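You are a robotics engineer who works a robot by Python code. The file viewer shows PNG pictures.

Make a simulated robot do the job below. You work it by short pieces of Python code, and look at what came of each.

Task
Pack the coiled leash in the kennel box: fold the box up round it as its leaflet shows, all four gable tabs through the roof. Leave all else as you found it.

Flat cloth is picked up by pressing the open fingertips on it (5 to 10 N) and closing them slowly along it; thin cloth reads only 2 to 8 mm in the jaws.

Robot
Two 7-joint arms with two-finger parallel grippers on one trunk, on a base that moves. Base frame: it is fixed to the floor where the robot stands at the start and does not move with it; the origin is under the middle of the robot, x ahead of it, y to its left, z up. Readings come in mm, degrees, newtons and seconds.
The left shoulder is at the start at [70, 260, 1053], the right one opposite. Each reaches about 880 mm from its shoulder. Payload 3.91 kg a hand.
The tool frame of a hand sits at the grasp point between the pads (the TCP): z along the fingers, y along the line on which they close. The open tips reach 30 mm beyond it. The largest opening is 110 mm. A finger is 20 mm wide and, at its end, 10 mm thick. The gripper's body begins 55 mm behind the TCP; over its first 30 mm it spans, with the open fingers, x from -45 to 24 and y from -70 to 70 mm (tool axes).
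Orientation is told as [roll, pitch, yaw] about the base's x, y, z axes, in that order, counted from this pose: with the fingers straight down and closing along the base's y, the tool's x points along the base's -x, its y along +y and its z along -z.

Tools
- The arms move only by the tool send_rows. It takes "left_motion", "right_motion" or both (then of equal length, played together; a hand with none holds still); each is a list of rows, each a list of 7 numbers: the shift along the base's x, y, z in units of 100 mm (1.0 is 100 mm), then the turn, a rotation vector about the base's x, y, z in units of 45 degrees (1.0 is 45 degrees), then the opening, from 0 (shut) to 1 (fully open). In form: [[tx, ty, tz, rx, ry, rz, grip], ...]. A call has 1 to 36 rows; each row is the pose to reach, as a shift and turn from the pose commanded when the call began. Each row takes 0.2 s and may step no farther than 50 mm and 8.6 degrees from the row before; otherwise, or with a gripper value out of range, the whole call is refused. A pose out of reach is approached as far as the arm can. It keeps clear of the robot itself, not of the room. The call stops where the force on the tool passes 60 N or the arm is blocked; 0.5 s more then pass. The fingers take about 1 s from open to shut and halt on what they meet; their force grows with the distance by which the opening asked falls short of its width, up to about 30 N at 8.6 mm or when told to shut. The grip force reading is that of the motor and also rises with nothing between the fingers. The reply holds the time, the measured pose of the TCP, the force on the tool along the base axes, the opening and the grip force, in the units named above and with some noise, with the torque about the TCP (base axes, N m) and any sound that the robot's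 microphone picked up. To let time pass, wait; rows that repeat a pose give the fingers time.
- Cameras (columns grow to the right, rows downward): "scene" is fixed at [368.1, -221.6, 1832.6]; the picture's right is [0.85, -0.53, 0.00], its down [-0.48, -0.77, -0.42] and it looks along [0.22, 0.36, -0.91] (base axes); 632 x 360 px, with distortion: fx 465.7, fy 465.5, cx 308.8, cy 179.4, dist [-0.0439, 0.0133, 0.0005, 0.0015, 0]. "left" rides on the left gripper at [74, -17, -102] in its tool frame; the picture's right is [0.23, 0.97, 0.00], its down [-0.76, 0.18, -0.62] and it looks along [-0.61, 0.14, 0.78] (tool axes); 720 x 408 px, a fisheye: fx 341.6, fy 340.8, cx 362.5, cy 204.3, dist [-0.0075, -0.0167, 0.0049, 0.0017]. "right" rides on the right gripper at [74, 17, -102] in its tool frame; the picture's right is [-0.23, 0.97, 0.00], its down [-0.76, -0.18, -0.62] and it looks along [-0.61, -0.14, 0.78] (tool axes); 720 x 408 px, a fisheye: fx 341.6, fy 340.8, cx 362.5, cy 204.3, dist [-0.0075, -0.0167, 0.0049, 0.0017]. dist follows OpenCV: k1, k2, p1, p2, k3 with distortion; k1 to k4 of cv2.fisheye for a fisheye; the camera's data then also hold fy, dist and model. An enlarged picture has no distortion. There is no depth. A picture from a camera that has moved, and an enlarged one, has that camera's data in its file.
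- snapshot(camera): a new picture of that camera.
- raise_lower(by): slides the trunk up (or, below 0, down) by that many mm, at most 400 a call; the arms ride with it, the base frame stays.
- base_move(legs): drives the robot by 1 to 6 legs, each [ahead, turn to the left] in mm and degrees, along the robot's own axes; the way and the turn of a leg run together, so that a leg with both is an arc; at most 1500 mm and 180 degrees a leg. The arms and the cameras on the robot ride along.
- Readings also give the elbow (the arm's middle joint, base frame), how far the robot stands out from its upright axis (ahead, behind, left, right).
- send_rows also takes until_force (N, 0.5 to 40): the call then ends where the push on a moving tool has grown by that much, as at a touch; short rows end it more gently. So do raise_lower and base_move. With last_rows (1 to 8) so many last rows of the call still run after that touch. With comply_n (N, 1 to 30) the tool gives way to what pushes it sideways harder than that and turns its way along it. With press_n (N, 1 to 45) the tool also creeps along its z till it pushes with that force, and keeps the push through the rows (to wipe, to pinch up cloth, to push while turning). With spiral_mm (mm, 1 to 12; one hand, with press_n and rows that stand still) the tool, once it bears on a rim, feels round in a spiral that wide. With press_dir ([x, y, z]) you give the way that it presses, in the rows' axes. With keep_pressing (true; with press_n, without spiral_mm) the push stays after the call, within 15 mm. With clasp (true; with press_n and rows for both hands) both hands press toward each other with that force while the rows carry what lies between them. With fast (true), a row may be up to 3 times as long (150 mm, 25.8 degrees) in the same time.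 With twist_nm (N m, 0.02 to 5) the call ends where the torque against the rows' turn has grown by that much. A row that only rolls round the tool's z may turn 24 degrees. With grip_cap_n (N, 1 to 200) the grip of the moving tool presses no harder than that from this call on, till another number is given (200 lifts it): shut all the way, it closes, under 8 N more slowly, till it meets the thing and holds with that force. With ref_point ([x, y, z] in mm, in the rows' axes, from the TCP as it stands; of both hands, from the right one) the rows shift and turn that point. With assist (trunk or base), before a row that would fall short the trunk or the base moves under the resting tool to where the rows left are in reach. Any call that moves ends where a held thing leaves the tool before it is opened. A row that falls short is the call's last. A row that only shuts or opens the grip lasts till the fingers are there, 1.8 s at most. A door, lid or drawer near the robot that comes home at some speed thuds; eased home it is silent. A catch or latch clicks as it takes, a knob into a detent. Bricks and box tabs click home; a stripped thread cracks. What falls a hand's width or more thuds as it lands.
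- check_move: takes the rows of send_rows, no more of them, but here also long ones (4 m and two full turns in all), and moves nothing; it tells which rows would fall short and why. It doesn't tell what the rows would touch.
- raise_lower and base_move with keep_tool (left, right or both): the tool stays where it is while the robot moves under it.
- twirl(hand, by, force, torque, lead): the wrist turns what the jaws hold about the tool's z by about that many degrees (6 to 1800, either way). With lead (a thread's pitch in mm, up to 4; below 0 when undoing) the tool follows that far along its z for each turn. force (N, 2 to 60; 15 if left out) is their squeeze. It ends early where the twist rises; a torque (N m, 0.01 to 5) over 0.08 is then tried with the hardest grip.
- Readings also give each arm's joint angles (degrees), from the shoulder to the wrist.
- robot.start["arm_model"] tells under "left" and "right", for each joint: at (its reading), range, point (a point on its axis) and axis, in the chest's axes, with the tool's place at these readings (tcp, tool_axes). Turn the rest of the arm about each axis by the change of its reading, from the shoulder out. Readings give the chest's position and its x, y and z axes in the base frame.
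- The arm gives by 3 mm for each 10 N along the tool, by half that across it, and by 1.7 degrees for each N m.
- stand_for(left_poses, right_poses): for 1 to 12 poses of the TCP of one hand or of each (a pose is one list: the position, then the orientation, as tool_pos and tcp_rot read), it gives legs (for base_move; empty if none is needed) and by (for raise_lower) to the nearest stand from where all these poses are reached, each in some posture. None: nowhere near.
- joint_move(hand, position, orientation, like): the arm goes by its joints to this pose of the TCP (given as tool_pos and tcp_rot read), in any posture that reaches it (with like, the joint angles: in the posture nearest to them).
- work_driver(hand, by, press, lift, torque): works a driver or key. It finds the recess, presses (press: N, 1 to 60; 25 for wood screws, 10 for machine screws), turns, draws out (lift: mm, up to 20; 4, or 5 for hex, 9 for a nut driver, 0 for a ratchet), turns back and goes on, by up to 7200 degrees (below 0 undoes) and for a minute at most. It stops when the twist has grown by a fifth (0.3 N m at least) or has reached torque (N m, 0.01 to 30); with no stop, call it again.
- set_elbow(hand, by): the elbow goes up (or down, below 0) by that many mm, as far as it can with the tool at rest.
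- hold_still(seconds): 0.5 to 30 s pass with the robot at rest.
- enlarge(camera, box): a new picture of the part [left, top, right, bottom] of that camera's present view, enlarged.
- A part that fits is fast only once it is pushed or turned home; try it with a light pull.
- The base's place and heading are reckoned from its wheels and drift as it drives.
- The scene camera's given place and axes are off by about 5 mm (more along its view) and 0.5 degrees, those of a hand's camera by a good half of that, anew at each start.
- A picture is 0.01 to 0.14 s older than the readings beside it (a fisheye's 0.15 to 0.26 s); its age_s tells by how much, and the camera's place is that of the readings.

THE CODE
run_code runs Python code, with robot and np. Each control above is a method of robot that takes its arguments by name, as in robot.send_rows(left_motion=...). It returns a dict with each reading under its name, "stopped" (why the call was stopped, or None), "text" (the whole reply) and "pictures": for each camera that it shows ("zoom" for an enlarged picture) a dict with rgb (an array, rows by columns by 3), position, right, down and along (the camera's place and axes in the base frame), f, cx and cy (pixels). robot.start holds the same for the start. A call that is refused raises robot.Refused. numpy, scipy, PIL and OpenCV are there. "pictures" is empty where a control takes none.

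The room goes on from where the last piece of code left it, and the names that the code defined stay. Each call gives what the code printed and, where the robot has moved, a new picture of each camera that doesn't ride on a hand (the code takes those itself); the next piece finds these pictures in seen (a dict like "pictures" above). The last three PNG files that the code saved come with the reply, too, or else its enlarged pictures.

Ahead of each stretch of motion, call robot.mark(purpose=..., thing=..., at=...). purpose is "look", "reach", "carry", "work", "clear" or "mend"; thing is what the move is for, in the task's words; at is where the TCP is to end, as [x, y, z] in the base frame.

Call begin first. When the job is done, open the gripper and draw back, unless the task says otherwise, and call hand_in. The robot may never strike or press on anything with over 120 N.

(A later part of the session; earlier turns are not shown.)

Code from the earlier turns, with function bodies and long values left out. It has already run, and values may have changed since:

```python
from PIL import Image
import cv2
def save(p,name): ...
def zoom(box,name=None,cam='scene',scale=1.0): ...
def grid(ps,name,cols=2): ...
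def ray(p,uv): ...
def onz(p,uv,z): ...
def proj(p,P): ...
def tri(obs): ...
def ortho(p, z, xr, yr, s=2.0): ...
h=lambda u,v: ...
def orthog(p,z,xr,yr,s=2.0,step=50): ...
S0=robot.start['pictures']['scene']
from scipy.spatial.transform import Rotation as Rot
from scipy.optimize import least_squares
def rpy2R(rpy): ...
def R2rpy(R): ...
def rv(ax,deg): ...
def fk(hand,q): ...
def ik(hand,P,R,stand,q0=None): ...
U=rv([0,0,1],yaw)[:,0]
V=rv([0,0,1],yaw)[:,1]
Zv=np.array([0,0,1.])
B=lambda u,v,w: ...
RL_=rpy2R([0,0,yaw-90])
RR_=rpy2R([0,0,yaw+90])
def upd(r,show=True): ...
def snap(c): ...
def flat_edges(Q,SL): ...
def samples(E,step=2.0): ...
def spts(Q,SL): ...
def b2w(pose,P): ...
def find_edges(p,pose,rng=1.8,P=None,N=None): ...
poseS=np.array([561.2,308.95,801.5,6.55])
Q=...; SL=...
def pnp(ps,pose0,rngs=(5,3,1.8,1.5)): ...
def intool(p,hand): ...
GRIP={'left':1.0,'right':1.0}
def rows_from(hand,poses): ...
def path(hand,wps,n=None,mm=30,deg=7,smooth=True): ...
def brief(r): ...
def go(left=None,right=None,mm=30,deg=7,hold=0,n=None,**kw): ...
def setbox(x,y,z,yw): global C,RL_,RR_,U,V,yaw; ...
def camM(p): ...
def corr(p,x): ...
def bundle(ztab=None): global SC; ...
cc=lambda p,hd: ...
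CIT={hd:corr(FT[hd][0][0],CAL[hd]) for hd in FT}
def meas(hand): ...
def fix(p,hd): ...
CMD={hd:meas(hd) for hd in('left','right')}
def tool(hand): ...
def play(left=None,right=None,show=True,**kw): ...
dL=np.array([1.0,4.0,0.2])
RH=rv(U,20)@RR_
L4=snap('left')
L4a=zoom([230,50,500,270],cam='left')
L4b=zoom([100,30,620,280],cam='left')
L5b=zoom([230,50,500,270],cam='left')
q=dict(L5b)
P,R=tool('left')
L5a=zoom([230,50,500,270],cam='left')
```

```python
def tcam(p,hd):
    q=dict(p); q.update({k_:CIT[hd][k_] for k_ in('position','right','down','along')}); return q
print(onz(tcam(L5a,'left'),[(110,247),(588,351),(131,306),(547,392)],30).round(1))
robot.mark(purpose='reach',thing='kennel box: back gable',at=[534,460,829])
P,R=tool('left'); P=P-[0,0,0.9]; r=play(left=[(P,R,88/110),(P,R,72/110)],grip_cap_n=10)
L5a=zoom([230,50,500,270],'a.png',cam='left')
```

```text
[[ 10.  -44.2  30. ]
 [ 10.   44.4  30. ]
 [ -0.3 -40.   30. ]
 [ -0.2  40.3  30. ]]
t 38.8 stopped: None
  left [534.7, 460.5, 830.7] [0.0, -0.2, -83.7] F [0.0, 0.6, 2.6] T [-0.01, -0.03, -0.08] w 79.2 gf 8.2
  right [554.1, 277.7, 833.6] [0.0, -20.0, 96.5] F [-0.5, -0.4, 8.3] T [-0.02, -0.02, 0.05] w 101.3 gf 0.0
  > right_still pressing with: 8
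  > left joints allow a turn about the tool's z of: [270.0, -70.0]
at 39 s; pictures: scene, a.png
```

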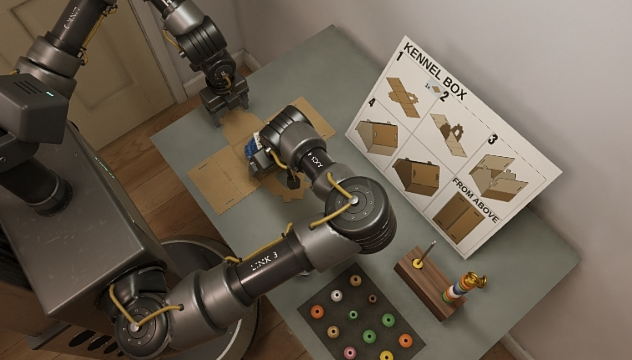

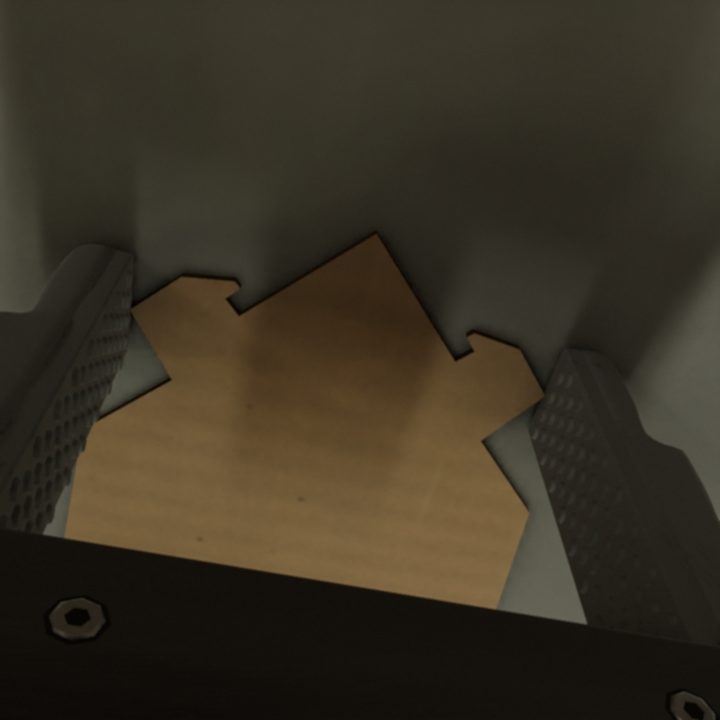

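```python
P,R=tool('left'); Pg0=P+[0,0,0.8]; Hl=Pg0-79.8*V   # TCP place that matches the hinge
def garc(H,s,th): 
    rad=79.8-0.8*min(1,th/40); t=np.radians(th); return H+s*V*rad*np.cos(t)+Zv*rad*np.sin(t)
robot.mark(purpose='work',thing='kennel box: back gable',at=list(garc(Hl,1,105)))
ths=[2,6,12,20,29,38,47,56,65,74,83,91,98,103,105,105,105,105]
r=play(left=[(garc(Hl,1,t),R,72/110) for t in ths])
L6=snap('left');R6=snap('right'); Z6=zoom([180,70,330,190]); grid([L6,R6,Z6],'a.png')
```

```text
t 40.3 stopped: stopped in row 6 (left hand): the held thing left the tool; the commanded pose is now the measured one
  left [536.0, 448.5, 870.7] [0.1, -0.2, -83.7] F [-0.4, 0.0, 0.3] T [-0.03, 0.02, 0.01] w 73.4 gf 0.1
  right [554.1, 277.7, 833.6] [0.0, -20.0, 96.5] F [0.3, -1.8, 7.8] T [-0.04, -0.03, 0.04] w 101.3 gf 0.0
  > right_still pressing with: 8
  > left joints allow a turn about the tool's z of: [270.0, -70.0]
  > stopped in row 6 (left hand): the held thing left the tool; the commanded pose is now the measured one
at 40 s; pictures: scene, a.png
```

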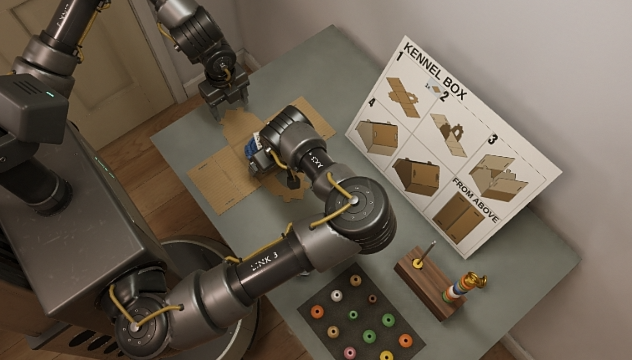

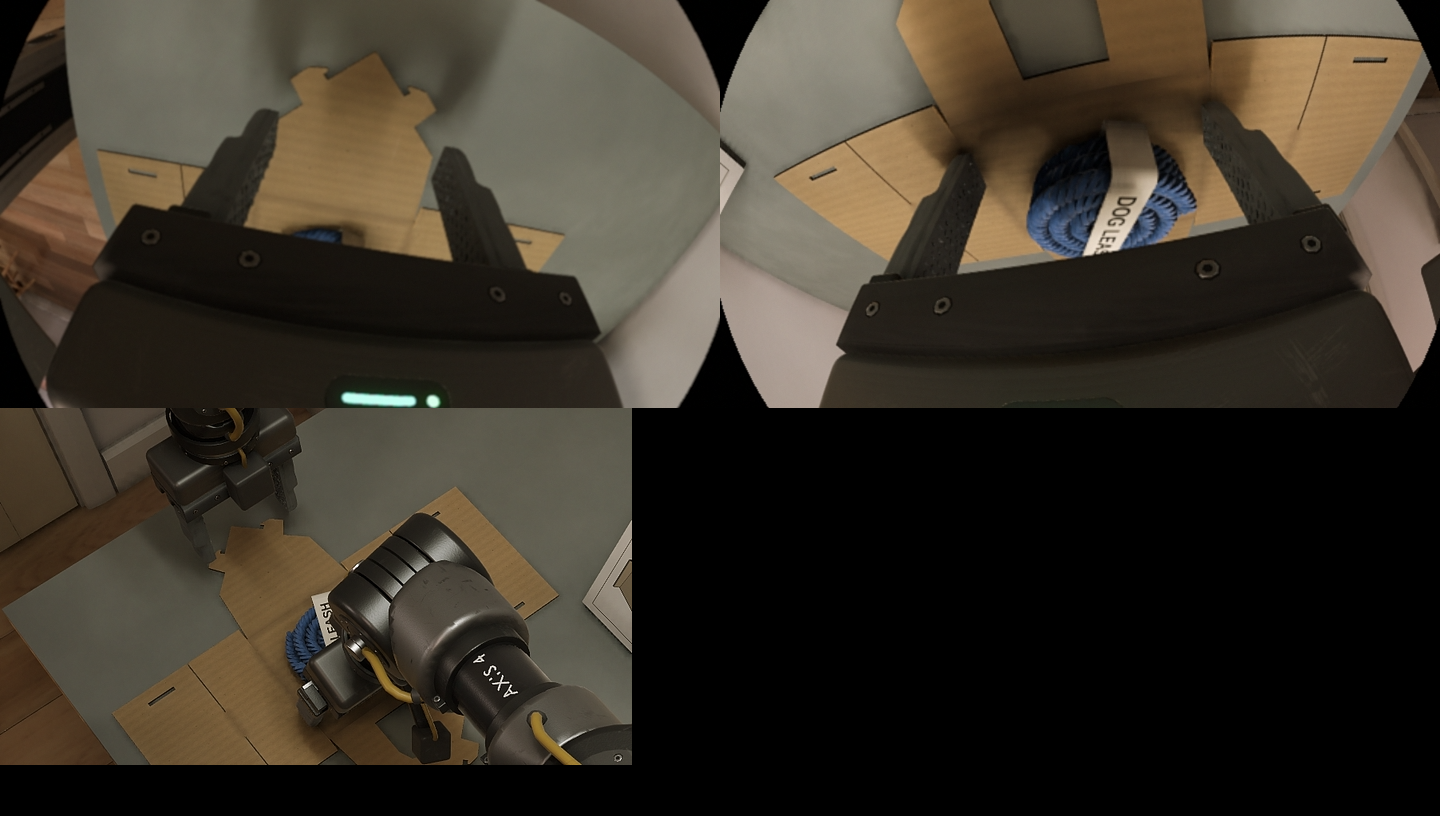

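```python
SC=1.005; TH=1.6; HZ=-0.8; UW=53.4; UR=106.8; VG=60.0
def fold(panel,uv,n,A):
    """flat coords (unscaled) -> box frame. A: dict of angles"""
    uv=np.atleast_2d(np.array(uv,float))*SC; u,v=uv.T; w=np.full(len(u),float(n))
    def rot(a,w,h,deg):
        t=np.radians(deg); d=a-h*SC; e=w-HZ; return h*SC+d*np.cos(t)-e*np.sin(t),HZ+d*np.sin(t)+e*np.cos(t)
    if panel[0]=='g':
        s=1 if panel=='gL' else -1; a,w=rot(s*v,w,VG,A[panel]); v=s*a
    elif panel[0] in 'wr':
        s=1 if panel[1]=='F' else -1; a=s*u
        if panel[0]=='r': a,w=rot(a,w,UR,A[panel])
        a,w=rot(a,w,UW,A['w'+panel[1]]); u=s*a
    return np.c_[u,v,w]
def polys():
    G=np.vstack([Q[9:0:-1]*[-1,1],Q[:10]]); out=[('f',np.array([(-UW,-VG),(UW,-VG),(UW,VG),(-UW,VG)]))]
    out+=[('gL',G),('gR',G*[1,-1])]
    for s,k_ in((1,'F'),(-1,'N')):
        rc=lambda a,b,c,d:np.array([(a,c),(b,c),(b,d),(a,d)])*[s,1]
        out+=[('w'+k_,rc(53.8,UR-.4,-72.3,72.3)),('r'+k_,rc(UR+.4,181.7,-72.3,72.3)),('r'+k_,rc(*SL)),('r'+k_,rc(SL[0],SL[1],-SL[3],-SL[2]))]
    return out
M=dict(x=550,y=321,z=801,yaw=6.3,rx=0,ry=0,gL=0,gR=0,wF=0,wN=0,rF=0,rN=0)
def mw(M,panel,uv,n=0):
    R=Rot.from_euler('xyz',[M['rx'],M['ry'],M['yaw']],degrees=True).as_matrix()
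    return fold(panel,uv,n,M)@R.T+[M['x'],M['y'],M['z']]
def overlay(p,M,only=None,faces=(0,)):
    im=np.asarray(p['rgb']).astype('uint8').copy()
    for pn,P in polys():
        if only and pn not in only: continue
        P=np.vstack([P,P[:1]]); D=np.vstack([np.linspace(a,b,12) for a,b in zip(P,P[1:])])
        for n in faces:
            W=mw(M,pn,D,n); ok=(W-p['position'])@p['along']>5; uv=proj(p,W)
            for i in range(len(uv)-1):
                if ok[i] and ok[i+1] and abs(uv[i:i+2]).max()<5000: cv2.line(im,tuple((uv[i]*16).round().astype(int)),tuple((uv[i+1]*16).round().astype(int)),(0,255,255) if n==0 else (255,0,255),1,cv2.LINE_AA,4)
    return im
def fitpts(M,obs,free,prior={}):
    """obs: list of (pic,panel,(u,v),n,(px,py))"""
    M0=dict(M)
    def res(x):
        m=dict(M0); m.update(zip(free,x))
        return np.concatenate([proj(p,mw(m,pn,uv,n))[0]-px for p,pn,uv,n,px in obs]+[[(m[k_]-M0[k_])/s for k_,s in prior.items()]])
    s=least_squares(res,[M0[k_] for k_ in free],loss='soft_l1',f_scale=1.5); m=dict(M0); m.update(zip(free,map(float,s.x)))
    sd=np.sqrt(np.diag(np.linalg.pinv(s.jac.T@s.jac)))
    print({k_:(round(m[k_],2),round(float(d),2)) for k_,d in zip(free,sd)},'res',s.fun[:2*len(obs)].round(1)); return m
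L6a=zoom([200,35,480,250],cam='left'); L6b=zoom([85,30,580,285],cam='left'); Z6=zoom([190,95,294,153])
grid([L6a,L6b,Z6],'a.png')
Ms=dict(M,x=poseS[0],y=poseS[1],z=poseS[2],yaw=poseS[3])
# scene camera's own frame: scale about the camera
cpos=np.array(S0['position']); pS=cpos+(poseS[:3]-cpos)*SC; Ms.update(x=pS[0],y=pS[1],z=pS[2])
Image.fromarray(overlay(Z6,Ms)).resize((1264,714),Image.LANCZOS).save('b.png')
```

```text
at 40 s; pictures: a.png, b.png
```

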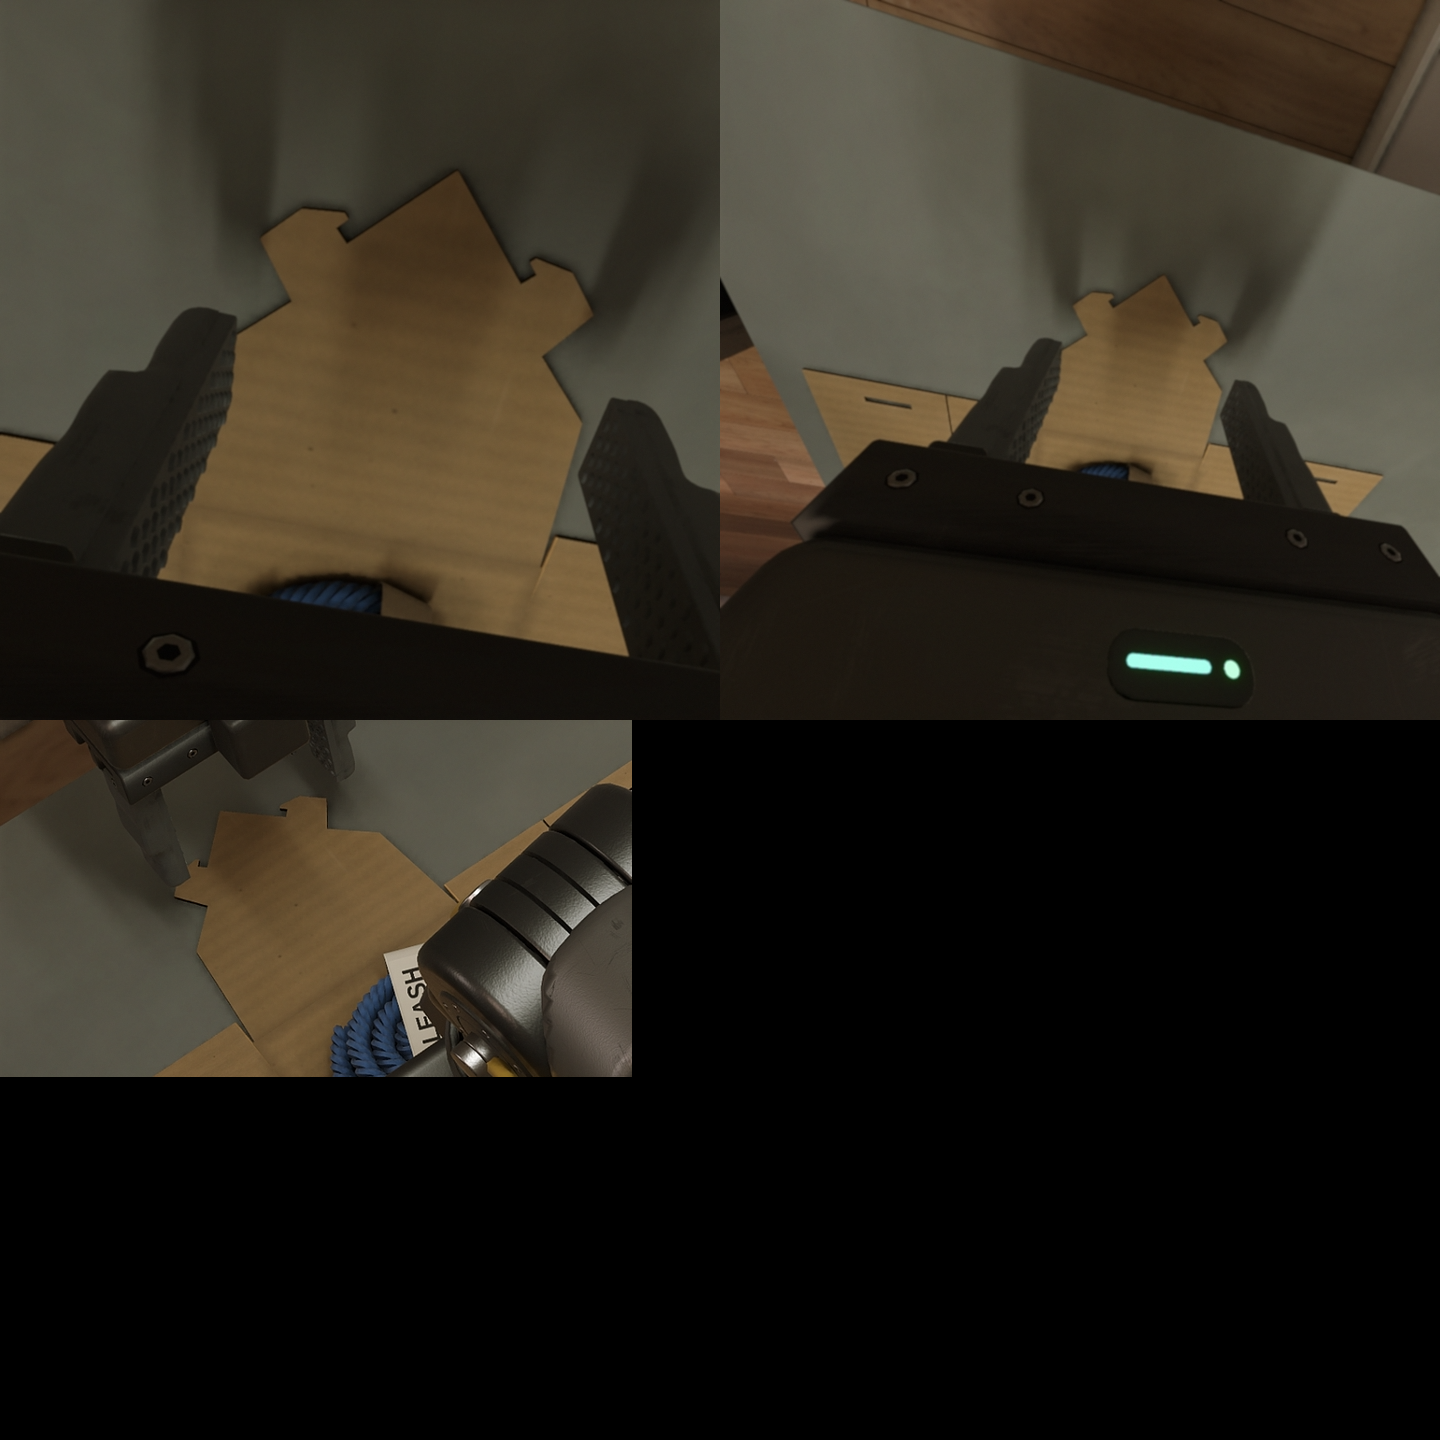

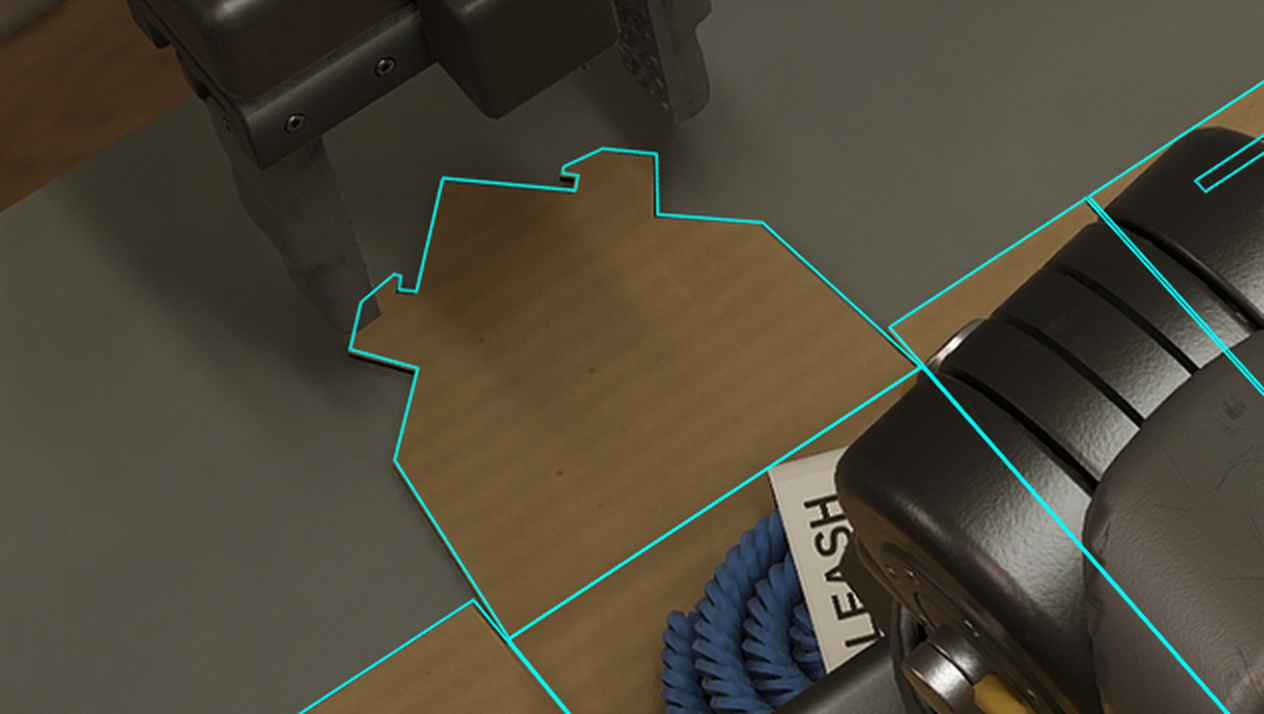

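```python
def pnp2(ps,pose0):
    global Q,SL
    q,s=Q,SL; Q,SL=Q*SC,SL*SC
    try: return pnp(ps,pose0)
    finally: Q,SL=q,s
def fixc(p,hd):
    P,R=CMD[hd]; q=dict(p); q['position']=P+R@CIT[hd]['position']
    for k_ in('right','down','along'): q[k_]=R@CIT[hd][k_]
    return q
o=pnp2([fixc(L6a,'left'),fixc(L6b,'left')],[550,321,801,6.3])
tgt=o[1]+o[0]@[0,106.5,0]; print(tgt)
robot.mark(purpose='mend',thing='kennel box: back gable',at=list(tgt+[0,0,28.5]))
r=go(left=[(tgt+[0,5,48],RL_,108/110),(tgt+[0,0,35],RL_,108/110)],mm=15,grip_cap_n=200,show=False)
r=go(left=[(tgt+[0,0,25],RL_,None)],mm=2,until_force=3)
L7a=zoom([170,20,560,280],'a.png',cam='left')
o=pnp2([fixc(L7a,'left')],[550,321,801,6.3]); print(o[0].T@(CMD['left'][0]-o[1]))
```

```text
pnp [550.5 320.5 800.3] [ 0.29 -0.11  6.46] n [65, 137] med 0.068
[538.48982171 426.31129943 800.83494892]
t 43.0 stopped: stopped in row 5 (left hand): the force on the tool changed by as much as was asked; the commanded pose now lies on the row's line, as far along as the tool got
  left [537.1, 426.0, 830.5] [0.1, -0.2, -83.7] F [0.8, -0.5, 0.3] T [0.03, -0.01, 0.02] w 108.3 gf 0.0
  right [554.1, 277.7, 833.6] [0.0, -20.0, 96.5] F [-0.3, -0.7, 7.8] T [-0.03, 0.01, 0.04] w 101.3 gf 0.1
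  > right_still pressing with: 8
  > left joints allow a turn about the tool's z of: [270.0, -70.0]
  > stopped in row 5 (left hand): the force on the tool changed by as much as was asked; the commanded pose now lies on the row's line, as far along as the tool got
pnp [550.  320.4 800.7] [-0.14 -0.28  6.39] n [60] med 0.037
[ -0.92067285 106.26803497  30.0784677 ]
at 43 s; pictures: scene, a.png
```

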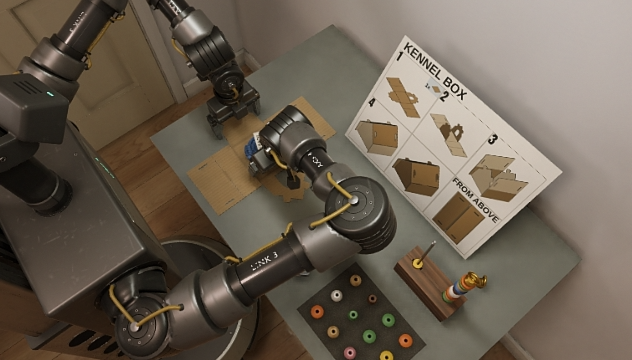

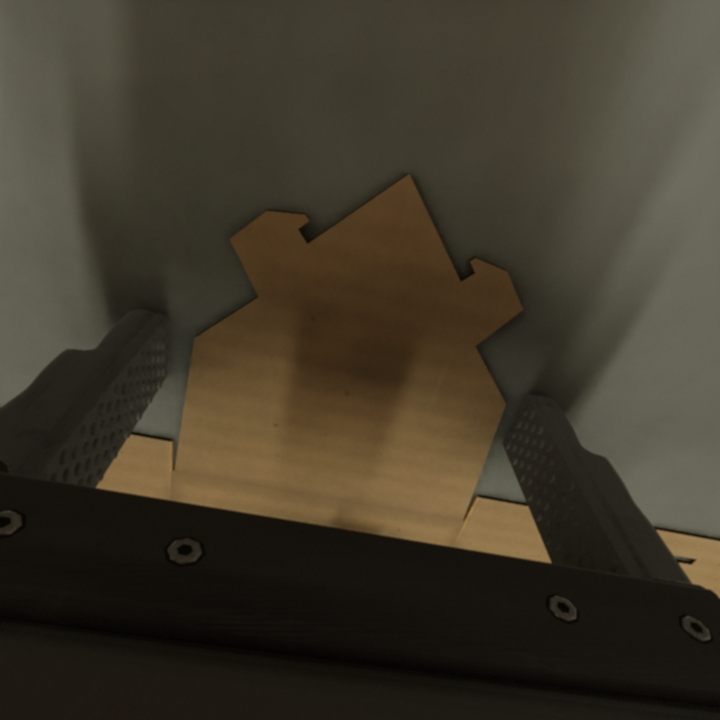

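```python
P,R=tool('left'); R=RL_; P=P+0.9*U; Pt=P.copy(); P=P-[0,0,1.3]; g=88/110
r=play(left=[(P,R,108/110),(P,R,g)],grip_cap_n=10)
def sarc(Pt,R,s,rad0,th,lean):
    H=Pt-s*V*(10+rad0)-29.4*Zv; rad=rad0-0.7*min(1,th/10); t=np.radians(th)
    Rr=rv(U,-s*lean)@R; piv=H+s*V*rad*np.cos(t)+Zv*rad*np.sin(t)
    return piv-Rr@[-10,0,29.4],Rr
if r['left_gripper_width']>95:
    robot.mark(purpose='work',thing='kennel box: back gable',at=list(sarc(Pt,R,1,36,105,10)[0]))
    ths=[(7,6),(17,10),(30,10),(44,10),(58,10),(72,10),(85,10),(96,10),(103,10),(105,10),(105,10),(105,10),(105,10)]
    r=play(left=[(*sarc(Pt,R,1,36,t,l),g) for t,l in ths])
L8=snap('left');R8=snap('right'); Z8=zoom([180,70,330,190]); grid([L8,R8,Z8],'a.png')
```

```text
t 44.5 stopped: None
  left [536.8, 425.8, 831.2] [0.0, 0.3, -83.5] F [1.7, 0.0, 4.9] T [0.01, -0.21, -0.06] w 98.2 gf 7.9
  right [554.0, 277.8, 833.6] [-0.1, -20.0, 96.6] F [0.2, -0.5, 6.9] T [0.0, 0.02, 0.07] w 101.3 gf 0.0
  > right_still pressing with: 8
  > left joints allow a turn about the tool's z of: [270.0, -70.0]
t 45.6 stopped: stopped in row 5 (left hand): the held thing left the tool; the commanded pose is now the measured one
  left [539.9, 419.5, 853.8] [0.0, -9.5, -83.8] F [-0.5, 0.1, -0.1] T [-0.01, -0.01, -0.01] w 89.3 gf 0.1
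  right [554.2, 277.7, 833.6] [-0.1, -20.2, 96.4] F [0.8, -0.5, 7.9] T [-0.01, -0.02, -0.02] w 101.3 gf 0.1
  > right_still pressing with: 8
  > left joints allow a turn about the tool's z of: [270.0, -70.0]
  > stopped in row 5 (left hand): the held thing left the tool; the commanded pose is now the measured one
at 46 s; pictures: scene, a.png
```

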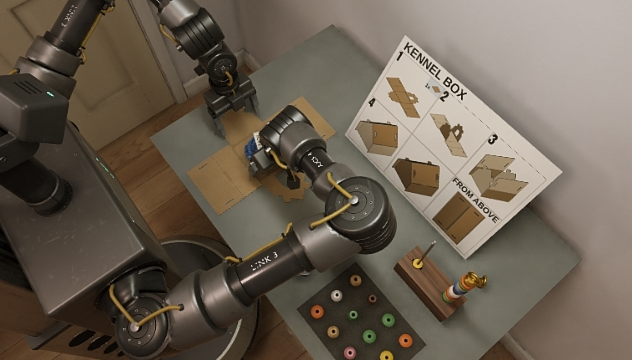

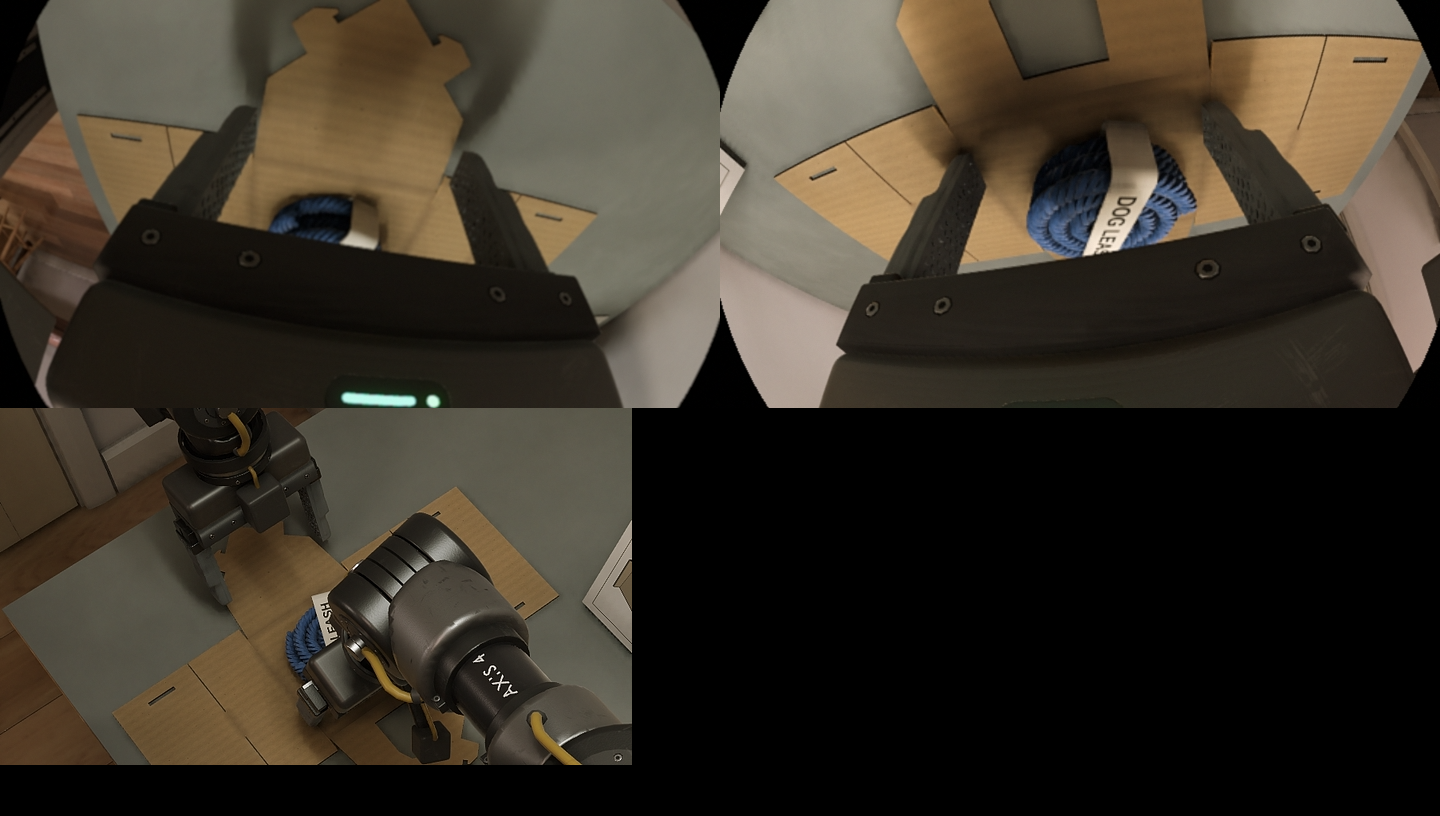

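```python
L8a=zoom([200,0,520,250],cam='left'); L8b=zoom([70,0,610,285],cam='left')
o=pnp2([fixc(L8a,'left'),fixc(L8b,'left')],[550,321,801,6.3])
tgt=o[1]+o[0]@[0,106.5,0]; print(tgt)
robot.mark(purpose='mend',thing='kennel box: back gable',at=list(tgt+[0,0,28.5]))
r=go(left=[(tgt+[0,0,44],rv(U,-4)@RL_,107/110),(tgt+[0,0,35],RL_,107/110)],mm=8,grip_cap_n=200,show=False)
r=go(left=[(tgt+[0,0,25],RL_,None)],mm=2,until_force=3)
P,R=tool('left'); Pt=P.copy(); g=88/110
r=play(left=[(P-[0,0,.8],R,107/110),(P-[0,0,.8],R,g)],grip_cap_n=5)
a=zoom([430,130,530,230],cam='left')
if r['left_gripper_width']>95:
    r=play(left=[(P-[0,0,5],R,g)]*3)
    b=zoom([430,130,530,230],cam='left')
    r=play(left=[(P,R,g)]+[(*sarc(Pt,R,1,36,4,4),g)]*4)
    c=zoom([430,130,530,230],cam='left'); d=zoom([170,20,560,280],cam='left')
    o=pnp2([fixc(d,'left')],[550,321,801,6.3])
    grid([a,b,c,d],'a.png')
```

```text
pnp [551.1 318.4 802.7] [ 0.33 -0.05  6.33] n [65, 113] med 0.054
[539.31693229 424.27868231 803.25850978]
t 48.7 stopped: stopped in row 6 (left hand): the force on the tool changed by as much as was asked; the commanded pose now lies on the row's line, as far along as the tool got
  left [538.8, 423.9, 830.6] [-0.1, 0.1, -83.8] F [0.5, 0.4, 1.0] T [0.0, 0.07, 0.01] w 106.7 gf 0.0
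  right [554.2, 277.8, 833.6] [-0.1, -20.0, 96.4] F [0.3, -0.8, 7.1] T [0.0, 0.01, 0.07] w 101.0 gf 0.0
  > right_still pressing with: 8
  > left joints allow a turn about the tool's z of: [270.0, -70.0]
  > stopped in row 6 (left hand): the force on the tool changed by as much as was asked; the commanded pose now lies on the row's line, as far along as the tool got
t 49.7 stopped: None
  left [538.8, 423.7, 830.5] [0.0, -0.1, -83.7] F [0.0, -1.2, 5.0] T [0.0, 0.04, 0.03] w 98.8 gf 4.5
  right [554.0, 277.8, 833.6] [-0.1, -20.0, 96.5] F [0.6, -0.9, 7.4] T [0.01, 0.05, 0.04] w 101.0 gf 0.0
  > right_still pressing with: 8
  > left joints allow a turn about the tool's z of: [270.0, -70.0]
t 50.4 stopped: None
  left [538.7, 423.7, 830.5] [0.0, -0.1, -83.7] F [-1.0, -0.7, 12.6] T [0.01, 0.09, 0.03] w 98.8 gf 4.5
  right [554.0, 277.7, 833.6] [-0.1, -20.0, 96.5] F [1.8, -0.8, 8.5] T [-0.05, 0.08, 0.1] w 101.0 gf 0.0
  > left_mean force: [-0.42, 0.03, 12.5]
  > right_mean force: [1.58, -0.88, 7.34]
  > right_still pressing with: 8
  > left joints allow a turn about the tool's z of: [270.0, -70.0]
t 52.0 stopped: stopped in row 5 (left hand): the held thing left the tool; the commanded pose is now the measured one
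  left [539.4, 426.6, 832.7] [0.1, -3.8, -83.7] F [0.2, 0.6, 0.9] T [0.02, 0.02, 0.0] w 92.0 gf 0.1
  right [554.1, 277.9, 833.6] [0.0, -20.0, 96.4] F [0.2, -0.8, 7.8] T [0.03, -0.01, -0.08] w 101.0 gf 0.1
  > left_mean force: [-0.97, 0.01, -0.2]
  > right_mean force: [0.41, -0.51, 7.23]
  > right_still pressing with: 8
  > left joints allow a turn about the tool's z of: [270.0, -70.0]
  > stopped in row 5 (left hand): the held thing left the tool; the commanded pose is now the measured one
pnp [550.4 320.  799.9] [-0.11 -0.05  6.23] n [59] med 0.072
at 52 s; pictures: scene, a.png
```

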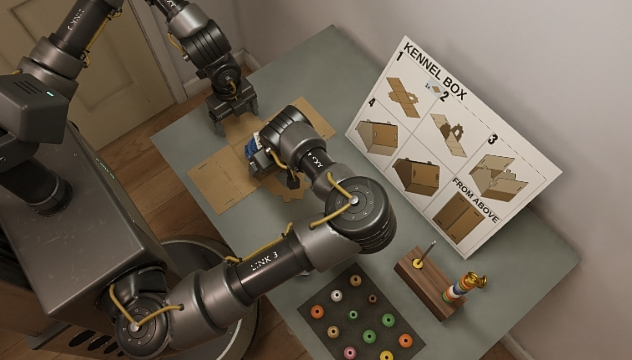

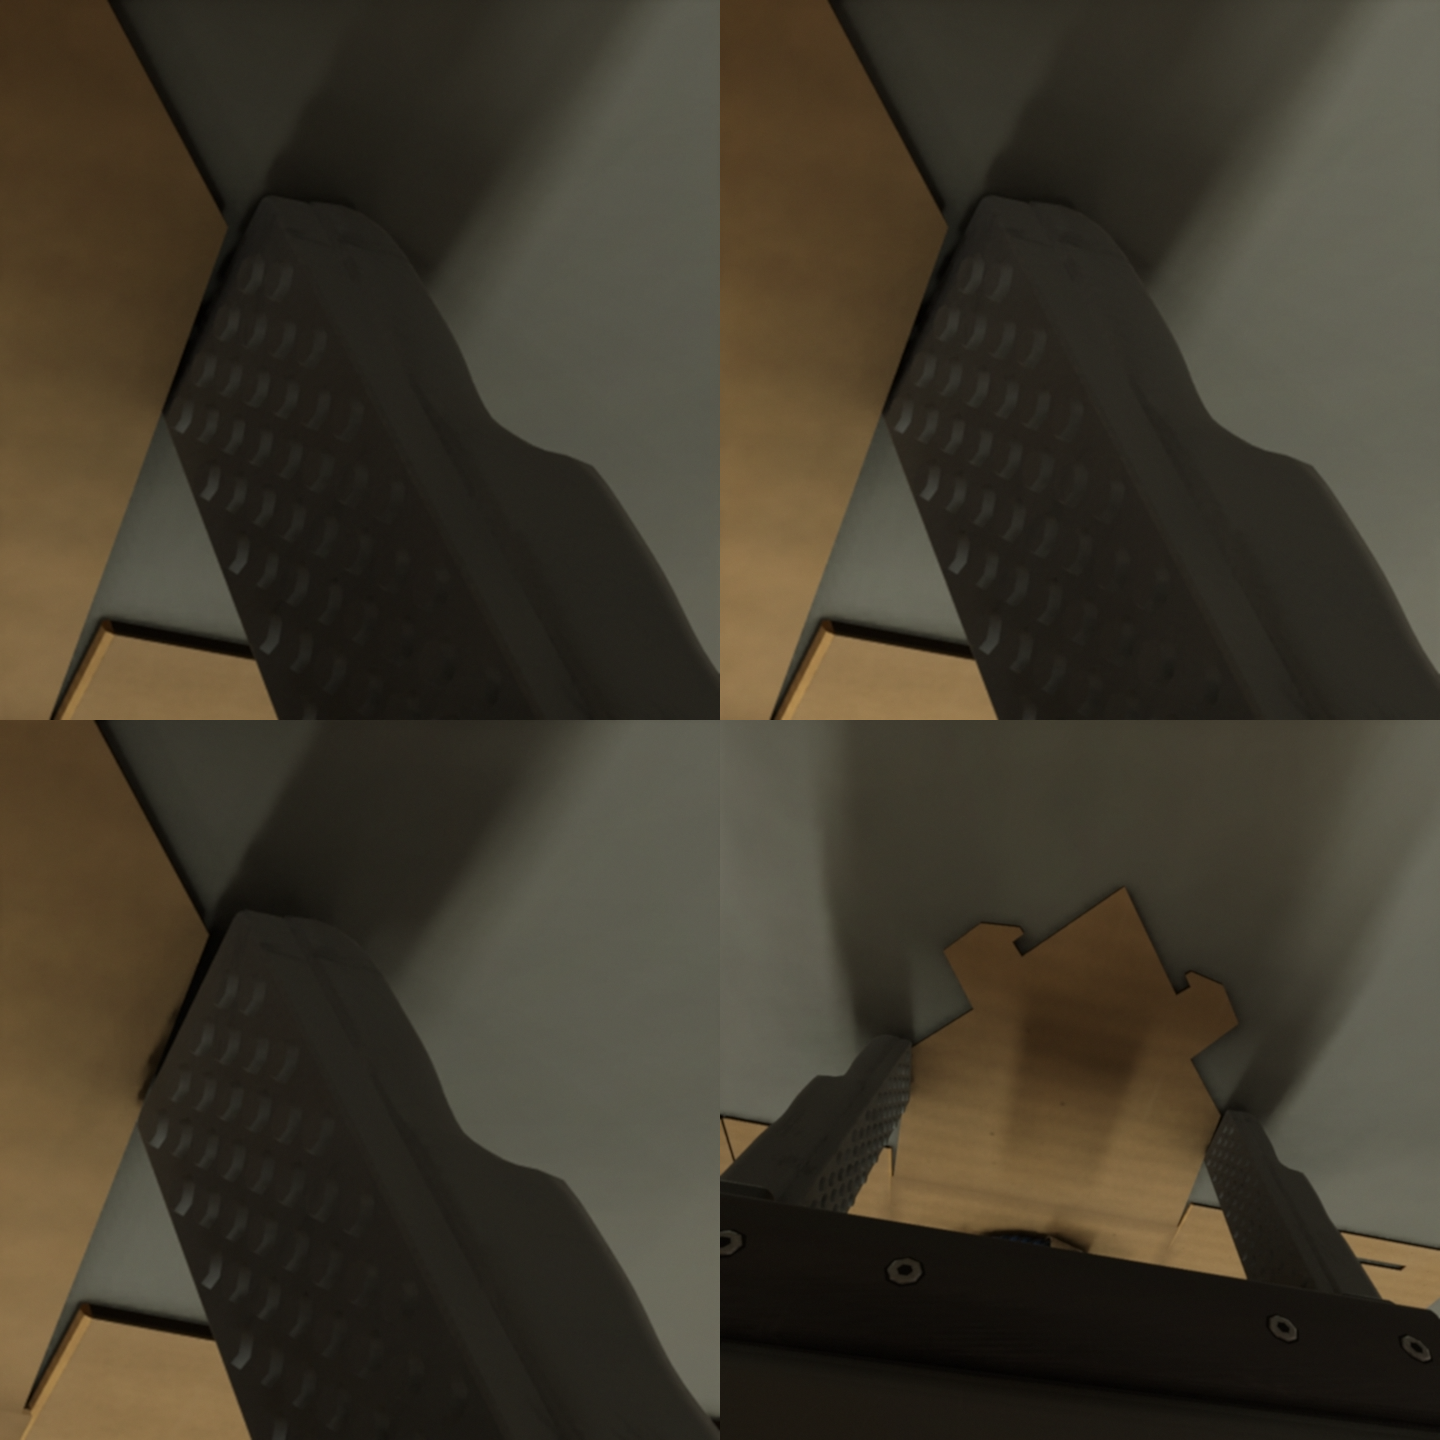

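```python
Bo=o[1]; Bl=lambda u,v,w:np.array([Bo[0],Bo[1],800.5])+u*U+v*V+w*Zv
robot.mark(purpose='mend',thing='kennel box: back gable',at=list(Bl(0,160,30)))
g=40/110
P,R=tool('right'); r=play(right=[(P,R,GRIP['right'])]*3,press_n=16,press_dir=[0,0,-1],keep_pressing=True,show=False)
r=go(left=[(Bl(0,115,42),RL_,80/110),(Bl(0,160,42),RL_,g),(Bl(0,166,35),RL_,g)],mm=12,grip_cap_n=200,show=False)
r=go(left=[(Bl(0,166,25),RL_,None)],mm=2,until_force=2.5)
P,R=tool('left'); P=P-[0,0,0.5]
r=go(left=[(P-0.5*V,R,g),(P-12*V,R,g)],mm=1.5,until_force=6)
a=zoom([280,60,440,220],'a.png',cam='left')
```

```text
t 56.8 stopped: stopped in row 5 (left hand): the force on the tool changed by as much as was asked; the commanded pose now lies on the row's line, as far along as the tool got
  left [532.6, 485.1, 829.8] [0.3, -0.1, -83.9] F [-0.2, 0.5, -0.9] T [-0.01, -0.02, 0.04] w 40.2 gf 0.0
  right [554.0, 278.0, 833.4] [0.0, -20.2, 96.4] F [-0.9, -1.3, 16.3] T [-0.05, 0.12, 0.04] w 101.0 gf 0.0
  > right_still pressing with: 16
  > left joints allow a turn about the tool's z of: [260.0, -80.0]
  > stopped in row 5 (left hand): the force on the tool changed by as much as was asked; the commanded pose now lies on the row's line, as far along as the tool got
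t 59.0 stopped: stopped in row 8 (left hand): the force on the tool changed by as much as was asked; the commanded pose now lies on the row's line, as far along as the tool got
  left [532.4, 479.5, 830.1] [0.1, 0.2, -83.8] F [-0.3, 2.9, -0.4] T [0.07, 0.01, 0.02] w 40.2 gf 0.0
  right [555.9, 277.0, 833.3] [0.0, -20.1, 96.5] F [0.6, -3.1, 16.5] T [-0.07, 0.1, 0.04] w 101.0 gf 0.0
  > right_still pressing with: 16
  > left joints allow a turn about the tool's z of: [270.0, -80.0]
  > stopped in row 8 (left hand): the force on the tool changed by as much as was asked; the commanded pose now lies on the row's line, as far along as the tool got
at 59 s; pictures: scene, a.png
```

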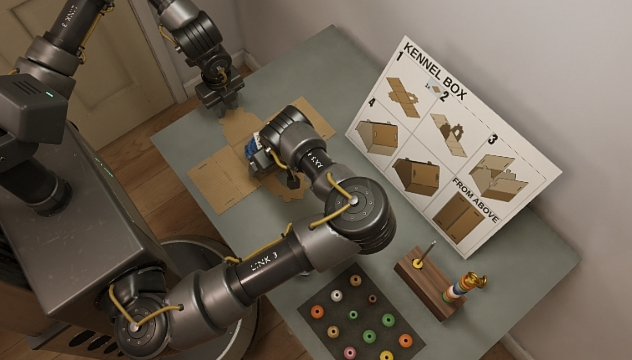

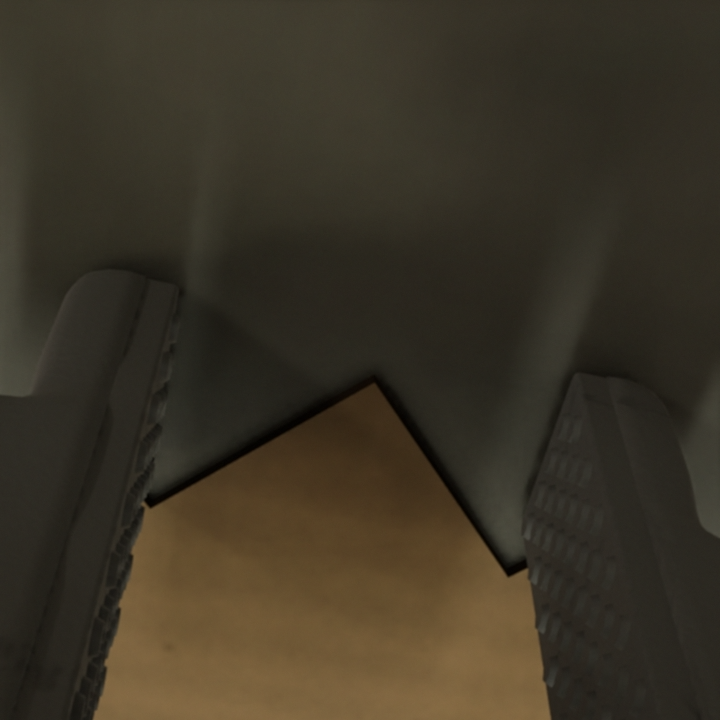

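```python
P,R=tool('left'); c0=P+R@[-10,0,30]
def scoop(c0,R,s,rad,hgt,lean,inn=0.8):
    Rr=rv(U,-s*lean)@R; c=c0+Zv*hgt-s*V*(rad-np.sqrt(rad**2-hgt**2)+inn); return c-Rr@[-10,0,30],Rr
robot.mark(purpose='work',thing='kennel box: back gable',at=list(scoop(c0,R,1,89.7,10.6,32)[0]))
ps=[(*scoop(c0,R,1,89.7,-1.3,0,0.2),g)]*2+[(*scoop(c0,R,1,89.7,20*np.sin(np.radians(l))-d,l),g) for l,d in((8,1),(16,.7),(24,.3),(32,-1),(32,-1),(32,-1),(32,-1))]
r=play(left=ps,press_n=6,press_dir=list(-V))
a=zoom([200,20,520,280],cam='left'); Z9=zoom([190,85,310,153]); grid([a,overlay(Z9,Ms)],'a.png')
```

```text
t 60.9 stopped: None
  left [532.1, 487.1, 831.4] [0.1, -32.1, -83.9] F [-0.6, 2.5, 0.1] T [0.09, 0.0, -0.07] w 40.2 gf 0.0
  right [554.7, 275.5, 832.3] [0.0, -20.0, 96.5] F [0.8, -4.2, 16.6] T [-0.13, 0.1, 0.15] w 101.0 gf 0.1
  > left_mean force: [-0.33, 5.55, 0.62]
  > right_mean force: [-0.03, -4.22, 16.25]
  > right_still pressing with: 16
  > left joints allow a turn about the tool's z of: [250.0, -90.0]
at 61 s; pictures: scene, a.png
```

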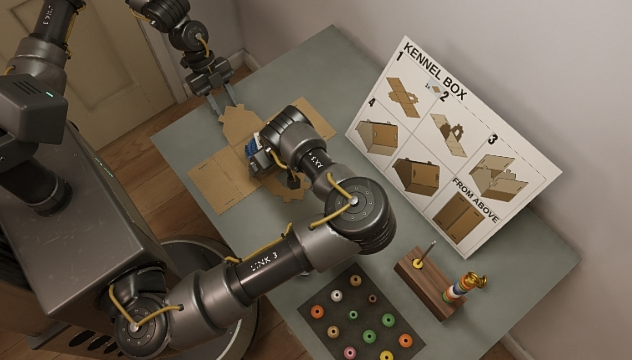

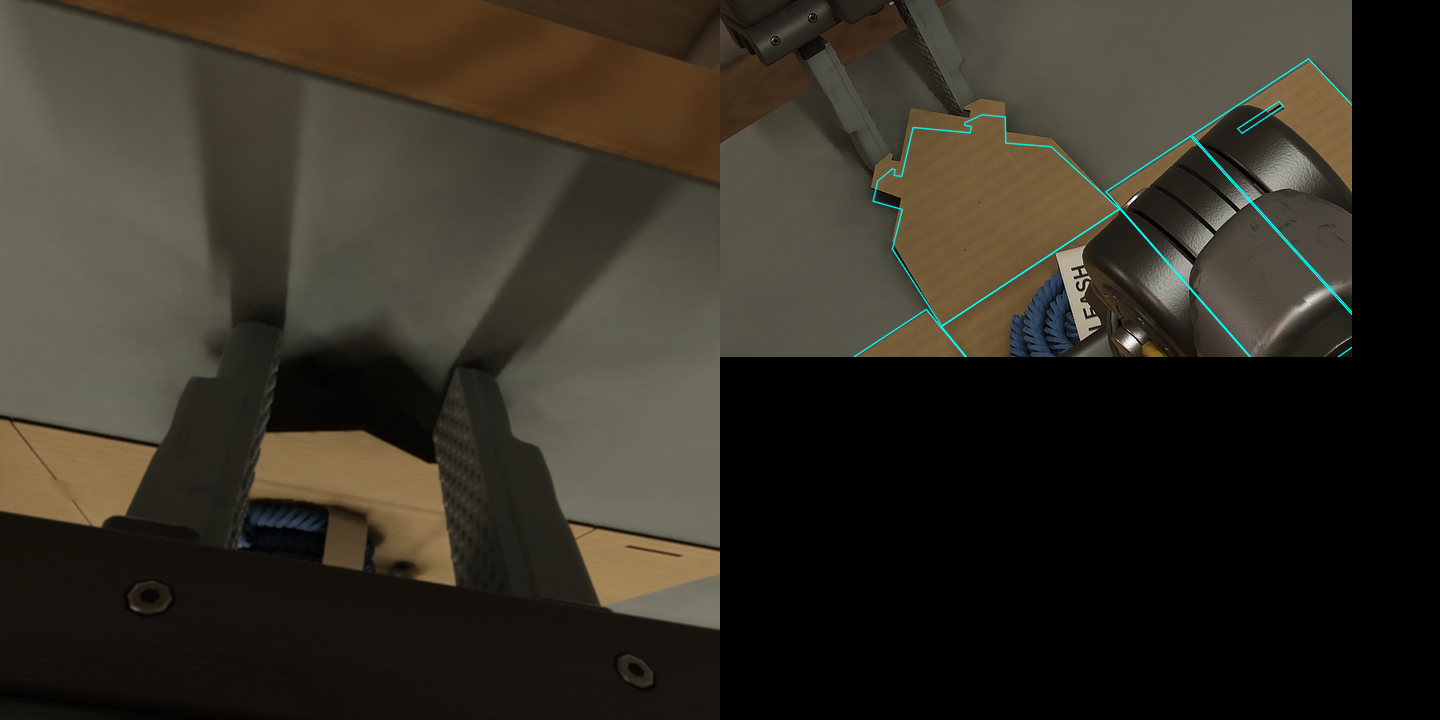

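```python
AP=tuple(Q[0]); 
Ms=fitpts(Ms,[(Z9,'gL',Q[0],0,(191,109)),(Z9,'gL',Q[6],0,(285,102)),(Z9,'gL',Q[6]*[-1,1],0,(152,188))],['gL'])
P,R=tool('left'); c1=P+R@[-10,0,30]; Hg=c0-V*89.7+Zv*0.8; print((c1-Hg)@V,(c1-Hg)[2])
def gpush(H,s,th,rad,lean):
    t=np.radians(th); c=H+s*V*(rad*np.cos(t)+0.8*np.sin(t))+Zv*(rad*np.sin(t)-0.8*np.cos(t)); Rr=rv(U,-s*lean)@(RL_ if s>0 else RR_)
    return c-Rr@[-10,0,30],Rr
r0=np.hypot((c1-Hg)@V,(c1-Hg)[2]); print(r0)
seq=[(11,r0-0.7),(17,r0-2),(25,r0-5),(34,r0-9),(44,74),(55,71),(66,70),(77,70),(87,70),(96,70),(102,70),(105,70),(105,70),(105,70),(105,70)]
robot.mark(purpose='work',thing='kennel box: back gable',at=list(gpush(Hg,1,105,70,32)[0]))
r=play(left=[(*gpush(Hg,1,t,rd,32),g) for t,rd in seq])
L10=snap('left');R10=snap('right'); Z10=zoom([190,85,310,153]); grid([L10,R10,Z10],'a.png')
```

```text
{'gL': (10.07, 0.46)} res [-2.3  0.  -2.1  0.8 -2.8 -0.3]
82.76888919426364 10.435044912483932
83.4240923281629
t 64.0 stopped: None
  left [542.6, 385.9, 889.5] [0.1, -32.1, -83.9] F [-0.3, 1.4, -0.1] T [-0.03, 0.04, 0.02] w 40.2 gf 0.0
  right [554.7, 275.6, 832.3] [0.0, -20.0, 96.5] F [-0.8, -3.5, 16.7] T [-0.1, 0.13, 0.16] w 101.0 gf 0.1
  > left_mean force: [0.28, 0.86, 0.4]
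  > right_mean force: [-0.37, -3.07, 16.1]
  > right_still pressing with: 16
  > left joints allow a turn about the tool's z of: [270.0, -80.0]
at 64 s; pictures: scene, a.png
```

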